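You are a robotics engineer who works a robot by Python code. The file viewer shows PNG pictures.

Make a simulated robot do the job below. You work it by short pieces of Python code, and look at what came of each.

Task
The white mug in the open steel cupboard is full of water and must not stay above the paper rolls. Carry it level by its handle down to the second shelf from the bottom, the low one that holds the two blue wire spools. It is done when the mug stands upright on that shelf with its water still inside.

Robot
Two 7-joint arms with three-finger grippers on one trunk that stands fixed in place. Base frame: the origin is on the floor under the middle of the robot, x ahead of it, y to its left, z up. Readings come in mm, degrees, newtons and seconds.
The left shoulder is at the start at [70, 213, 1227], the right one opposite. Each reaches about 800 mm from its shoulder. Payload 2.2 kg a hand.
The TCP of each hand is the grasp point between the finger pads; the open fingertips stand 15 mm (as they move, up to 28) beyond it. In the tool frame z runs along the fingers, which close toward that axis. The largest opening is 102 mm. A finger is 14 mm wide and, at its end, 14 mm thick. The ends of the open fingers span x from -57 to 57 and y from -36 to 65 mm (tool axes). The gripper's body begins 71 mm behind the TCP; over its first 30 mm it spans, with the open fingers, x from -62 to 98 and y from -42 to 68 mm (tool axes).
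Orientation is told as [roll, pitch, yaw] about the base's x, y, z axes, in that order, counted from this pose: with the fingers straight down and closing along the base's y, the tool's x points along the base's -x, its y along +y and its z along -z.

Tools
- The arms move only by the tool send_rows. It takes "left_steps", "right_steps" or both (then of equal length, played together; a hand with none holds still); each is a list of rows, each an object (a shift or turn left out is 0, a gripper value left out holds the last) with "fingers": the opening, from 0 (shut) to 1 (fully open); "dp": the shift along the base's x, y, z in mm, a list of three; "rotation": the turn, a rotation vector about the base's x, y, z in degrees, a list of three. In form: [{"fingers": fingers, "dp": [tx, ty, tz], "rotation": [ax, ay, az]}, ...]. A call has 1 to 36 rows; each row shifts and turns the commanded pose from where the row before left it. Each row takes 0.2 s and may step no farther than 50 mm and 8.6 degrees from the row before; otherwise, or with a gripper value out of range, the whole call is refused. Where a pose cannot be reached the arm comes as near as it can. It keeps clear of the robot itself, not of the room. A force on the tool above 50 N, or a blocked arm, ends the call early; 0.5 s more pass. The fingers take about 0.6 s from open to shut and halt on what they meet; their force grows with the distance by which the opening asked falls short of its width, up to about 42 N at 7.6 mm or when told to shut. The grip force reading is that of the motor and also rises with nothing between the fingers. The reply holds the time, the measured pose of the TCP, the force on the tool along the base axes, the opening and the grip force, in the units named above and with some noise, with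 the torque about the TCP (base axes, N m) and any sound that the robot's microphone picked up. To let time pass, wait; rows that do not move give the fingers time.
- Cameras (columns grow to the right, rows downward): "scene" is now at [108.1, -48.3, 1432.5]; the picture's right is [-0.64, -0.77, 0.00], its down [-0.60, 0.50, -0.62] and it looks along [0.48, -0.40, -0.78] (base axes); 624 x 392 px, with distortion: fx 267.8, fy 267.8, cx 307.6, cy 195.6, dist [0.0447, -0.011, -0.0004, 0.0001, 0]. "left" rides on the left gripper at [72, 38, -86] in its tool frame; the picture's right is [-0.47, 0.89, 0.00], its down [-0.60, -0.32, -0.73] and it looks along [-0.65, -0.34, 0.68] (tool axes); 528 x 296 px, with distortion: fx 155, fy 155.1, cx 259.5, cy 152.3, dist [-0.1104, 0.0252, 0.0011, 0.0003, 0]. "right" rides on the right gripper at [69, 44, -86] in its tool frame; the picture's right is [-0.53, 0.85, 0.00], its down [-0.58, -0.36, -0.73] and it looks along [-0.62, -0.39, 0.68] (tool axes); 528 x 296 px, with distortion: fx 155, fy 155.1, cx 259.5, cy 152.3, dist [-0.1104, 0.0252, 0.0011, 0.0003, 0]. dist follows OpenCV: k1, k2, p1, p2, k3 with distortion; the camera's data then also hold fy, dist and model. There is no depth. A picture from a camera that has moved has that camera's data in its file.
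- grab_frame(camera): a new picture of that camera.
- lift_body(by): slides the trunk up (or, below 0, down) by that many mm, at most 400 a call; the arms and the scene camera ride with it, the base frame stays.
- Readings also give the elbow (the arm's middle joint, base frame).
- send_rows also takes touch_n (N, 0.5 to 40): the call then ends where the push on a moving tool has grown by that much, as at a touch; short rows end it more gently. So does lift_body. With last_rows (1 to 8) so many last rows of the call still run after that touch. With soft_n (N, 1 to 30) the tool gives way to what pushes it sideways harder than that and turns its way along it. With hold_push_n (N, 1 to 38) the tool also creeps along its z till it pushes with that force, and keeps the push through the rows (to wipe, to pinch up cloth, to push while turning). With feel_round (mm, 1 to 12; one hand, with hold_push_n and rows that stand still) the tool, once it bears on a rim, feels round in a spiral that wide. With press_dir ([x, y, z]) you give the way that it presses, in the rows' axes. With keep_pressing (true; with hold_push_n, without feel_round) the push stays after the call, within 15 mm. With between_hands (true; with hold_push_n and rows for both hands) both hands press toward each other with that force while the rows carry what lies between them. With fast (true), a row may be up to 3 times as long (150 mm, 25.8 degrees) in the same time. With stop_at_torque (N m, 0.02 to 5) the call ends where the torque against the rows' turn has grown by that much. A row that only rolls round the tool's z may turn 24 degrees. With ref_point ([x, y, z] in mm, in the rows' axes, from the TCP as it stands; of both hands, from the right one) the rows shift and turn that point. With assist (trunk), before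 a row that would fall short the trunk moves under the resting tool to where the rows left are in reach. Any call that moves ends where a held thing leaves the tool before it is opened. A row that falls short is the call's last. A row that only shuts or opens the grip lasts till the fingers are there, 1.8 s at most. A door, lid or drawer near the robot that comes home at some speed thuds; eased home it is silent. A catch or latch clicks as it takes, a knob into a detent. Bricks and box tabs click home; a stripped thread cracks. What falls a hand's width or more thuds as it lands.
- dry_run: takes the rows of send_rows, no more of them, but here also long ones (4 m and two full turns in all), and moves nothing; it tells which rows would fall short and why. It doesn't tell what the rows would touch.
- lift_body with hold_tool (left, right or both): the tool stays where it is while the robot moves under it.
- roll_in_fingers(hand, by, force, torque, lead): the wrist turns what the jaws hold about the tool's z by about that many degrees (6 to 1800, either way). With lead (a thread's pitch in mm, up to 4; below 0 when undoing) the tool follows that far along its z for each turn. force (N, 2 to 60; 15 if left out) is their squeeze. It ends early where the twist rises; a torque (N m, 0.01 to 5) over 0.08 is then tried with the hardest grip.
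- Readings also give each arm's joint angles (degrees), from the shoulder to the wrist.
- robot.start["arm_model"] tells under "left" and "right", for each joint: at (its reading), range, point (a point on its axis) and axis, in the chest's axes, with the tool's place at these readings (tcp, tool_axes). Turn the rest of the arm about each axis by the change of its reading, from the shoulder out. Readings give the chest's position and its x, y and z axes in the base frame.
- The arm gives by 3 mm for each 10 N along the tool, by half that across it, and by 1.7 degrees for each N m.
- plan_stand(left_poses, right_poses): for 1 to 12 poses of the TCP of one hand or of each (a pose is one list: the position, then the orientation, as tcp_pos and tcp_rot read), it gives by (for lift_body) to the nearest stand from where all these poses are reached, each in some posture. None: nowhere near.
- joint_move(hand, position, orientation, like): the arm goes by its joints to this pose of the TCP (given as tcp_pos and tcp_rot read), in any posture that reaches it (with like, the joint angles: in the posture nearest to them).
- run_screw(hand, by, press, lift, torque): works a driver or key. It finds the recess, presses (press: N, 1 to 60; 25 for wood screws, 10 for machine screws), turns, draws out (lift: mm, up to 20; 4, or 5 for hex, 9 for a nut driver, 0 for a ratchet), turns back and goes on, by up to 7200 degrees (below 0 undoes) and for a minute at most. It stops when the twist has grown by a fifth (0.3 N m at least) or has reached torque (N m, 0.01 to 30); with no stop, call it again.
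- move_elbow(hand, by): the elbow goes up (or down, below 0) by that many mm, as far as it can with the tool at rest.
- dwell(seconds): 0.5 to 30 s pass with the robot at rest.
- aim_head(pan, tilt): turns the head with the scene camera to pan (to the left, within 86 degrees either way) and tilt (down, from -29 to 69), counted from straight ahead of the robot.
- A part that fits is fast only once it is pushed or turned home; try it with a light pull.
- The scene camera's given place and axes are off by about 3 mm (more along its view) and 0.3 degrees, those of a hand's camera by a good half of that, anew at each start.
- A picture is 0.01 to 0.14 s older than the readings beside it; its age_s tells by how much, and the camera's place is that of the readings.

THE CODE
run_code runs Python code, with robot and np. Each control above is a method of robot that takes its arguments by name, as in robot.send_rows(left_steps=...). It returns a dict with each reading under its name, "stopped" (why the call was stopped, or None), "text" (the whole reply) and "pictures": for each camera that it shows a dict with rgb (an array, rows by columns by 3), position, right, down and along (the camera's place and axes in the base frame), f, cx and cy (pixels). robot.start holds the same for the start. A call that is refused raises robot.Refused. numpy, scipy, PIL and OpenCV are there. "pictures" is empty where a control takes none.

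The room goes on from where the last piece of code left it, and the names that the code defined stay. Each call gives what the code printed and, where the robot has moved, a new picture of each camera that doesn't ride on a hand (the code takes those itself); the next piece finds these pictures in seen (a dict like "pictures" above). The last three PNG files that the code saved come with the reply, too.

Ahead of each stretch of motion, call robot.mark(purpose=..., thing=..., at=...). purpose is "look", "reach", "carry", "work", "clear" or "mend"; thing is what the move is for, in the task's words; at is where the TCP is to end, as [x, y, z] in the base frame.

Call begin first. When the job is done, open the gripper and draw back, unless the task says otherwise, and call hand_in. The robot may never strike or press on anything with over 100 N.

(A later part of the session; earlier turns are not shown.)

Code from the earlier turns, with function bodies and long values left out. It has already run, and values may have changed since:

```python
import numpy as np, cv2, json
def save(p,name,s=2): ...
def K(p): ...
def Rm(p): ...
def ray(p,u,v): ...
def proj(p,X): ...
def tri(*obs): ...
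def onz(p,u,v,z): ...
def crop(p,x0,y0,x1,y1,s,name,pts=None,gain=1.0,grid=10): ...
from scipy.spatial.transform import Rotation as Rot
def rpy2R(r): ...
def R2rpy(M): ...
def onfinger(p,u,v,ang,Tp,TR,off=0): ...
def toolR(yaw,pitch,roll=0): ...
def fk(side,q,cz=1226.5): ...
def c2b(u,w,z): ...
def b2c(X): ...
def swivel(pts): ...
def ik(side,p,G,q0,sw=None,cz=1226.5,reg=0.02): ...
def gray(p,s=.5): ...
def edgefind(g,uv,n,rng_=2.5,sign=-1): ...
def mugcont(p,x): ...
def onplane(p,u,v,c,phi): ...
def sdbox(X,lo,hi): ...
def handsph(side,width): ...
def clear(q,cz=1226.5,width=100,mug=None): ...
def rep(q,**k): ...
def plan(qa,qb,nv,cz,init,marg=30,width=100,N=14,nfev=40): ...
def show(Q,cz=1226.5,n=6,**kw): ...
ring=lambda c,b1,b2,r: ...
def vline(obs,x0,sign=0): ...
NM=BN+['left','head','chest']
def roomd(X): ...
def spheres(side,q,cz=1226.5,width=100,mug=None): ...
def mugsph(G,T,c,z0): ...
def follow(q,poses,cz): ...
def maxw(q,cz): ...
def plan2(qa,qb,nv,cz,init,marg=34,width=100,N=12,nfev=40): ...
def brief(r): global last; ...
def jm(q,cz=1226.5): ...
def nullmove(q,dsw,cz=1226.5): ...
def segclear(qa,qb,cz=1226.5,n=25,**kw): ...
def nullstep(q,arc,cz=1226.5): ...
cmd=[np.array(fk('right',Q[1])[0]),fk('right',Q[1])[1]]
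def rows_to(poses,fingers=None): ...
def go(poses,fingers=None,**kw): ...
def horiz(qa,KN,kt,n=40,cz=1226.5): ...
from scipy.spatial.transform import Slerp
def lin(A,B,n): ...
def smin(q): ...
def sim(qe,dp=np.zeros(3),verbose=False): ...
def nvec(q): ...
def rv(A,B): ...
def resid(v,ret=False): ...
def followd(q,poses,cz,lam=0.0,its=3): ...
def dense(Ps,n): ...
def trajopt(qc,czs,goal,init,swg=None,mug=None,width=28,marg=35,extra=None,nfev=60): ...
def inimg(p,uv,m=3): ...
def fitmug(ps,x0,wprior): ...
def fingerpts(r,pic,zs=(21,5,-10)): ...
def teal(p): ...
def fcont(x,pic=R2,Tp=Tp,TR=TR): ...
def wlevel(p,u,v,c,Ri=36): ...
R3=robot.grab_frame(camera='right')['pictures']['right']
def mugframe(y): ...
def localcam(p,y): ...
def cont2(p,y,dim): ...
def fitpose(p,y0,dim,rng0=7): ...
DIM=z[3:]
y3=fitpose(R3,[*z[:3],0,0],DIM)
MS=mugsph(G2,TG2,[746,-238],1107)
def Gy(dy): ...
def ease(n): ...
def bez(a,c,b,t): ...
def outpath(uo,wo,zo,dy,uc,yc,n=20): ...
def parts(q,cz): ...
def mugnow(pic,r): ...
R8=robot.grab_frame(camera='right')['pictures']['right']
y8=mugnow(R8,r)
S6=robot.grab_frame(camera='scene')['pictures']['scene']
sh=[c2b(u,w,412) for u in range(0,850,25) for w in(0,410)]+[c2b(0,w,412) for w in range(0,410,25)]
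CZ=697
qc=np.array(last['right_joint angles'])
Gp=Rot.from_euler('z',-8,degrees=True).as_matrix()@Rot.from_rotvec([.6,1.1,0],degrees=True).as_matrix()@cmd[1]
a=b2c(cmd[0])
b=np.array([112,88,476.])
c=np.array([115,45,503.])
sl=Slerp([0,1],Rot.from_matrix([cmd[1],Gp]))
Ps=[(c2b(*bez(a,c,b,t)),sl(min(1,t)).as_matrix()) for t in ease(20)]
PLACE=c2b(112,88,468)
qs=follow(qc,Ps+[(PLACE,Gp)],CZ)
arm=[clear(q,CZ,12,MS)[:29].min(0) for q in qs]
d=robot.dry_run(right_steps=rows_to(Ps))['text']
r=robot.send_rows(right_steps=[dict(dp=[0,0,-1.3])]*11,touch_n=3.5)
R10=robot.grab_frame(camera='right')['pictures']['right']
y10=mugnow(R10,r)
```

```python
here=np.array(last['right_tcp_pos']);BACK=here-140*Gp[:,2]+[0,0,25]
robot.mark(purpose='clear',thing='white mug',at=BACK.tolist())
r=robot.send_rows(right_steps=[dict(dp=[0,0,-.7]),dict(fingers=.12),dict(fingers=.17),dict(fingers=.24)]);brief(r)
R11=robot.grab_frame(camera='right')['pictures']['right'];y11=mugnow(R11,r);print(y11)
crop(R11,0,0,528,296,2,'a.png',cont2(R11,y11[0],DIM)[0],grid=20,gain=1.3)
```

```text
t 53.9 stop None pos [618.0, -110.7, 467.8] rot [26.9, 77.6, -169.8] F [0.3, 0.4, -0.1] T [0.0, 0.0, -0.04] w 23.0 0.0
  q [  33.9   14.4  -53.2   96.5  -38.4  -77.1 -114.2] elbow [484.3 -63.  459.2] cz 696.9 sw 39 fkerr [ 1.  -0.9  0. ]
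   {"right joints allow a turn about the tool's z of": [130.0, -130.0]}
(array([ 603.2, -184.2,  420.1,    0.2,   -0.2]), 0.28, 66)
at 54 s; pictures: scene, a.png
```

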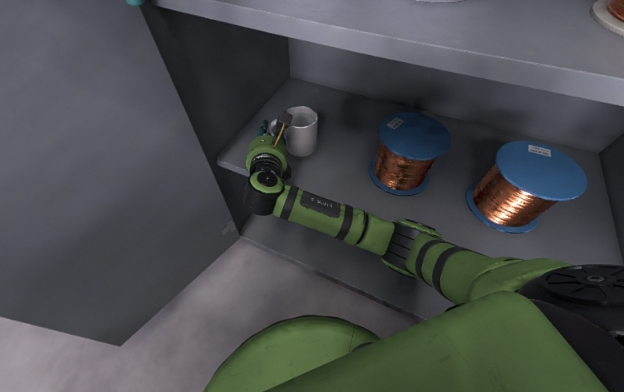

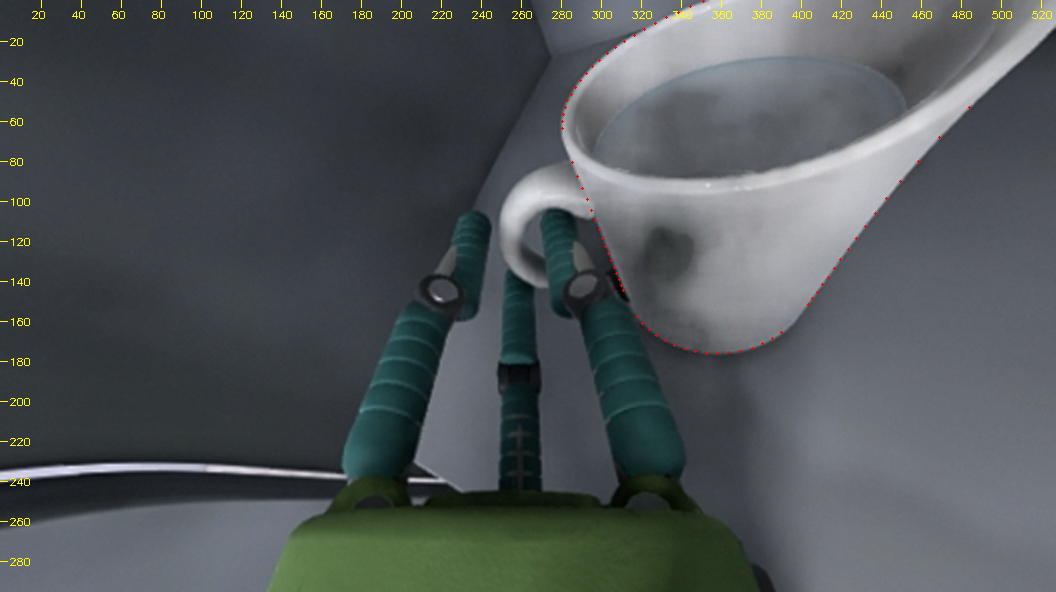

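```python
qc=np.array(last['right_joint angles']);here=np.array(last['right_tcp_pos']);cmd[:]=[here,Gp]
Ps=[(here-k*Gp[:,2],Gp) for k in(5,14,26,40,55)]
a=b2c(Ps[-1][0]);c=b2c(here-100*Gp[:,2]);b=np.array([145,-60,520.])
Ps+=[(c2b(*bez(a,c,b,t)),Rot.from_euler('z',7*t,degrees=True).as_matrix()@Gp) for t in(.19,.4,.6,.78,.92,1)]
fs=[.24]*6+[.4,.6,.8,1,1]
rows=rows_to(Ps)
for row,f_ in zip(rows,fs):row['fingers']=f_
qs=follow(qc,Ps,CZ);D=np.array([clear(q,CZ,round(f_*100)).min(0) for q,f_ in zip(qs,fs)]).min(0);print(qs[-1],dict(zip(NM,D.round())))
d=robot.dry_run(right_steps=rows)['text'];print(d)
if d=='every row is in reach' and D[:11].min()>15:
    robot.mark(purpose='clear',thing='white mug',at=Ps[-1][0].tolist())
    r=robot.send_rows(right_steps=rows);brief(r)
    R12=robot.grab_frame(camera='right')['pictures']['right'];S7=robot.grab_frame(camera='scene')['pictures']['scene']
    yf=fitpose(S7,y11[0]-[0,0,5,0,0],DIM,4);print('scene fit',yf,b2c(yf[0][:3]))
    print('freeboard before/after',[round(yy[0][2]+DIM[2]-wlevel(p,u,edgefind(gray(p,1),np.array([[u,v]]),np.array([[0,1.]]),5,0)[0,1],yy[0]),1) for p,yy,u,v in[(R3,y3,360,37),(R3,y3,390,34),(R11,y11,360,31),(R11,y11,390,28)]])
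    crop(R12,0,0,528,296,2,'a.png',grid=20,gain=1.3)
    crop(S7,200,60,400,220,5,'b.png',gain=1.3)
```

```text
[  27.8    8.6  -63.3  120.6  -46.3  -95.5 -126.8] {'s1801': np.float64(1114.0), 's1454': np.float64(772.0), 's1107': np.float64(439.0), 's760': np.float64(129.0), 's412': np.float64(26.0), 's65': np.float64(334.0), 'lwall': np.float64(87.0), 'rwall': np.float64(265.0), 'back': np.float64(292.0), 'ldoor': np.float64(88.0), 'rdoor': np.float64(201.0), 'left': np.float64(176.0), 'head': np.float64(251.0), 'chest': np.float64(36.0)}
every row is in reach
t 56.7 stop None pos [490.1, -28.0, 519.9] rot [26.5, 77.3, -163.4] F [-0.2, 0.0, 0.7] T [0.01, 0.02, 0.02] w 99.9 0.0
  q [  27.7    8.4  -63.1  120.4  -46.2  -95.4 -127. ] elbow [ 479.3 -106.9  435.8] cz 696.9 sw 31 fkerr [ 1.8 -1.1 -0.6]
   {"right joints allow a turn about the tool's z of": [120.0, -70.0]}
scene fit (array([ 601.6, -182.6,  418.8,   -0.3,   -0.1]), 0.35, 83) [175.4 126.7 418.8]
freeboard before/after [np.float64(18.1), np.float64(16.0), np.float64(18.0), np.float64(18.0)]
at 57 s; pictures: scene, a.png, b.png
```

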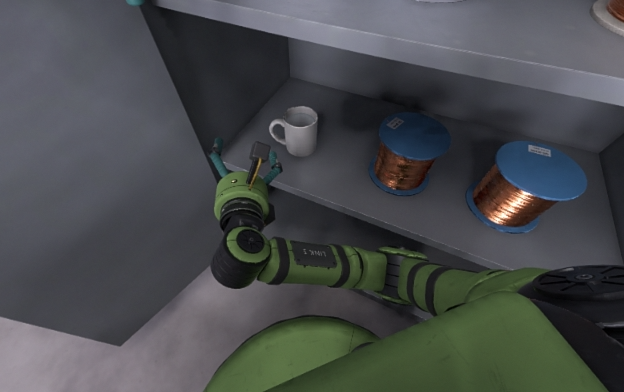

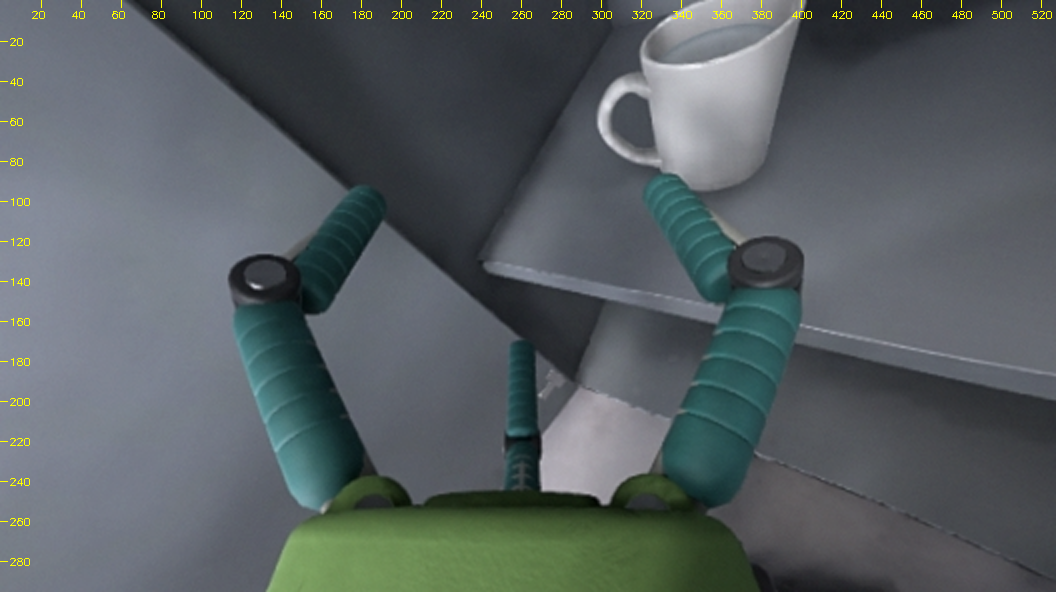

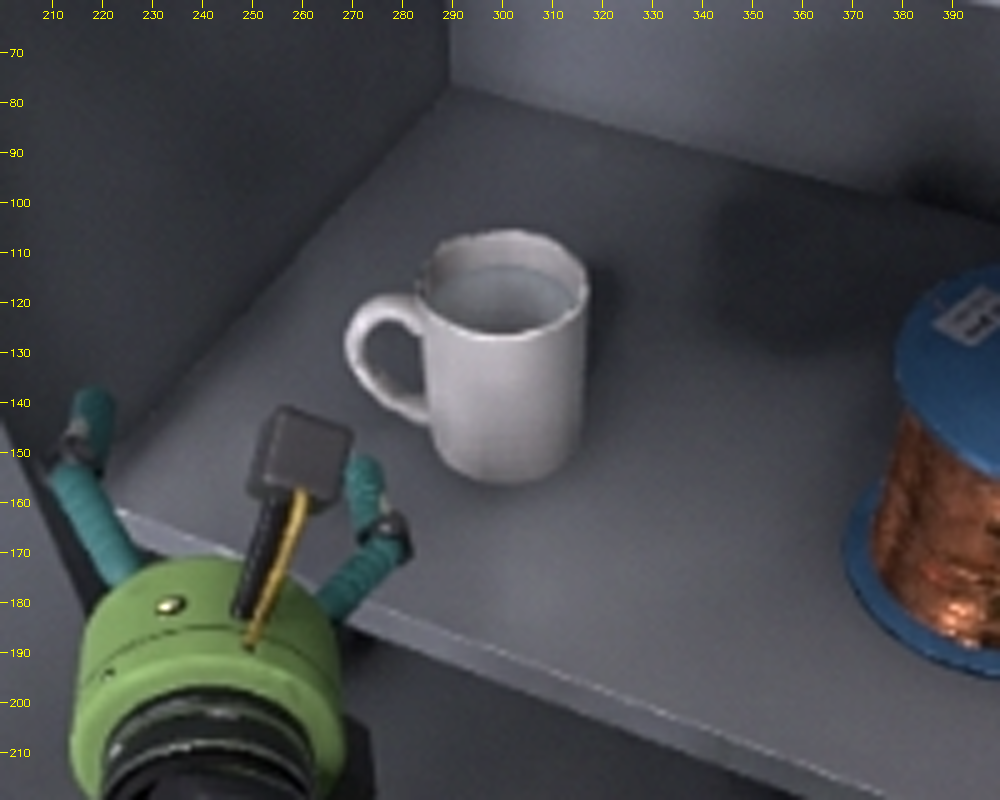

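Request:
hand_in()

```text
Handed in.
```

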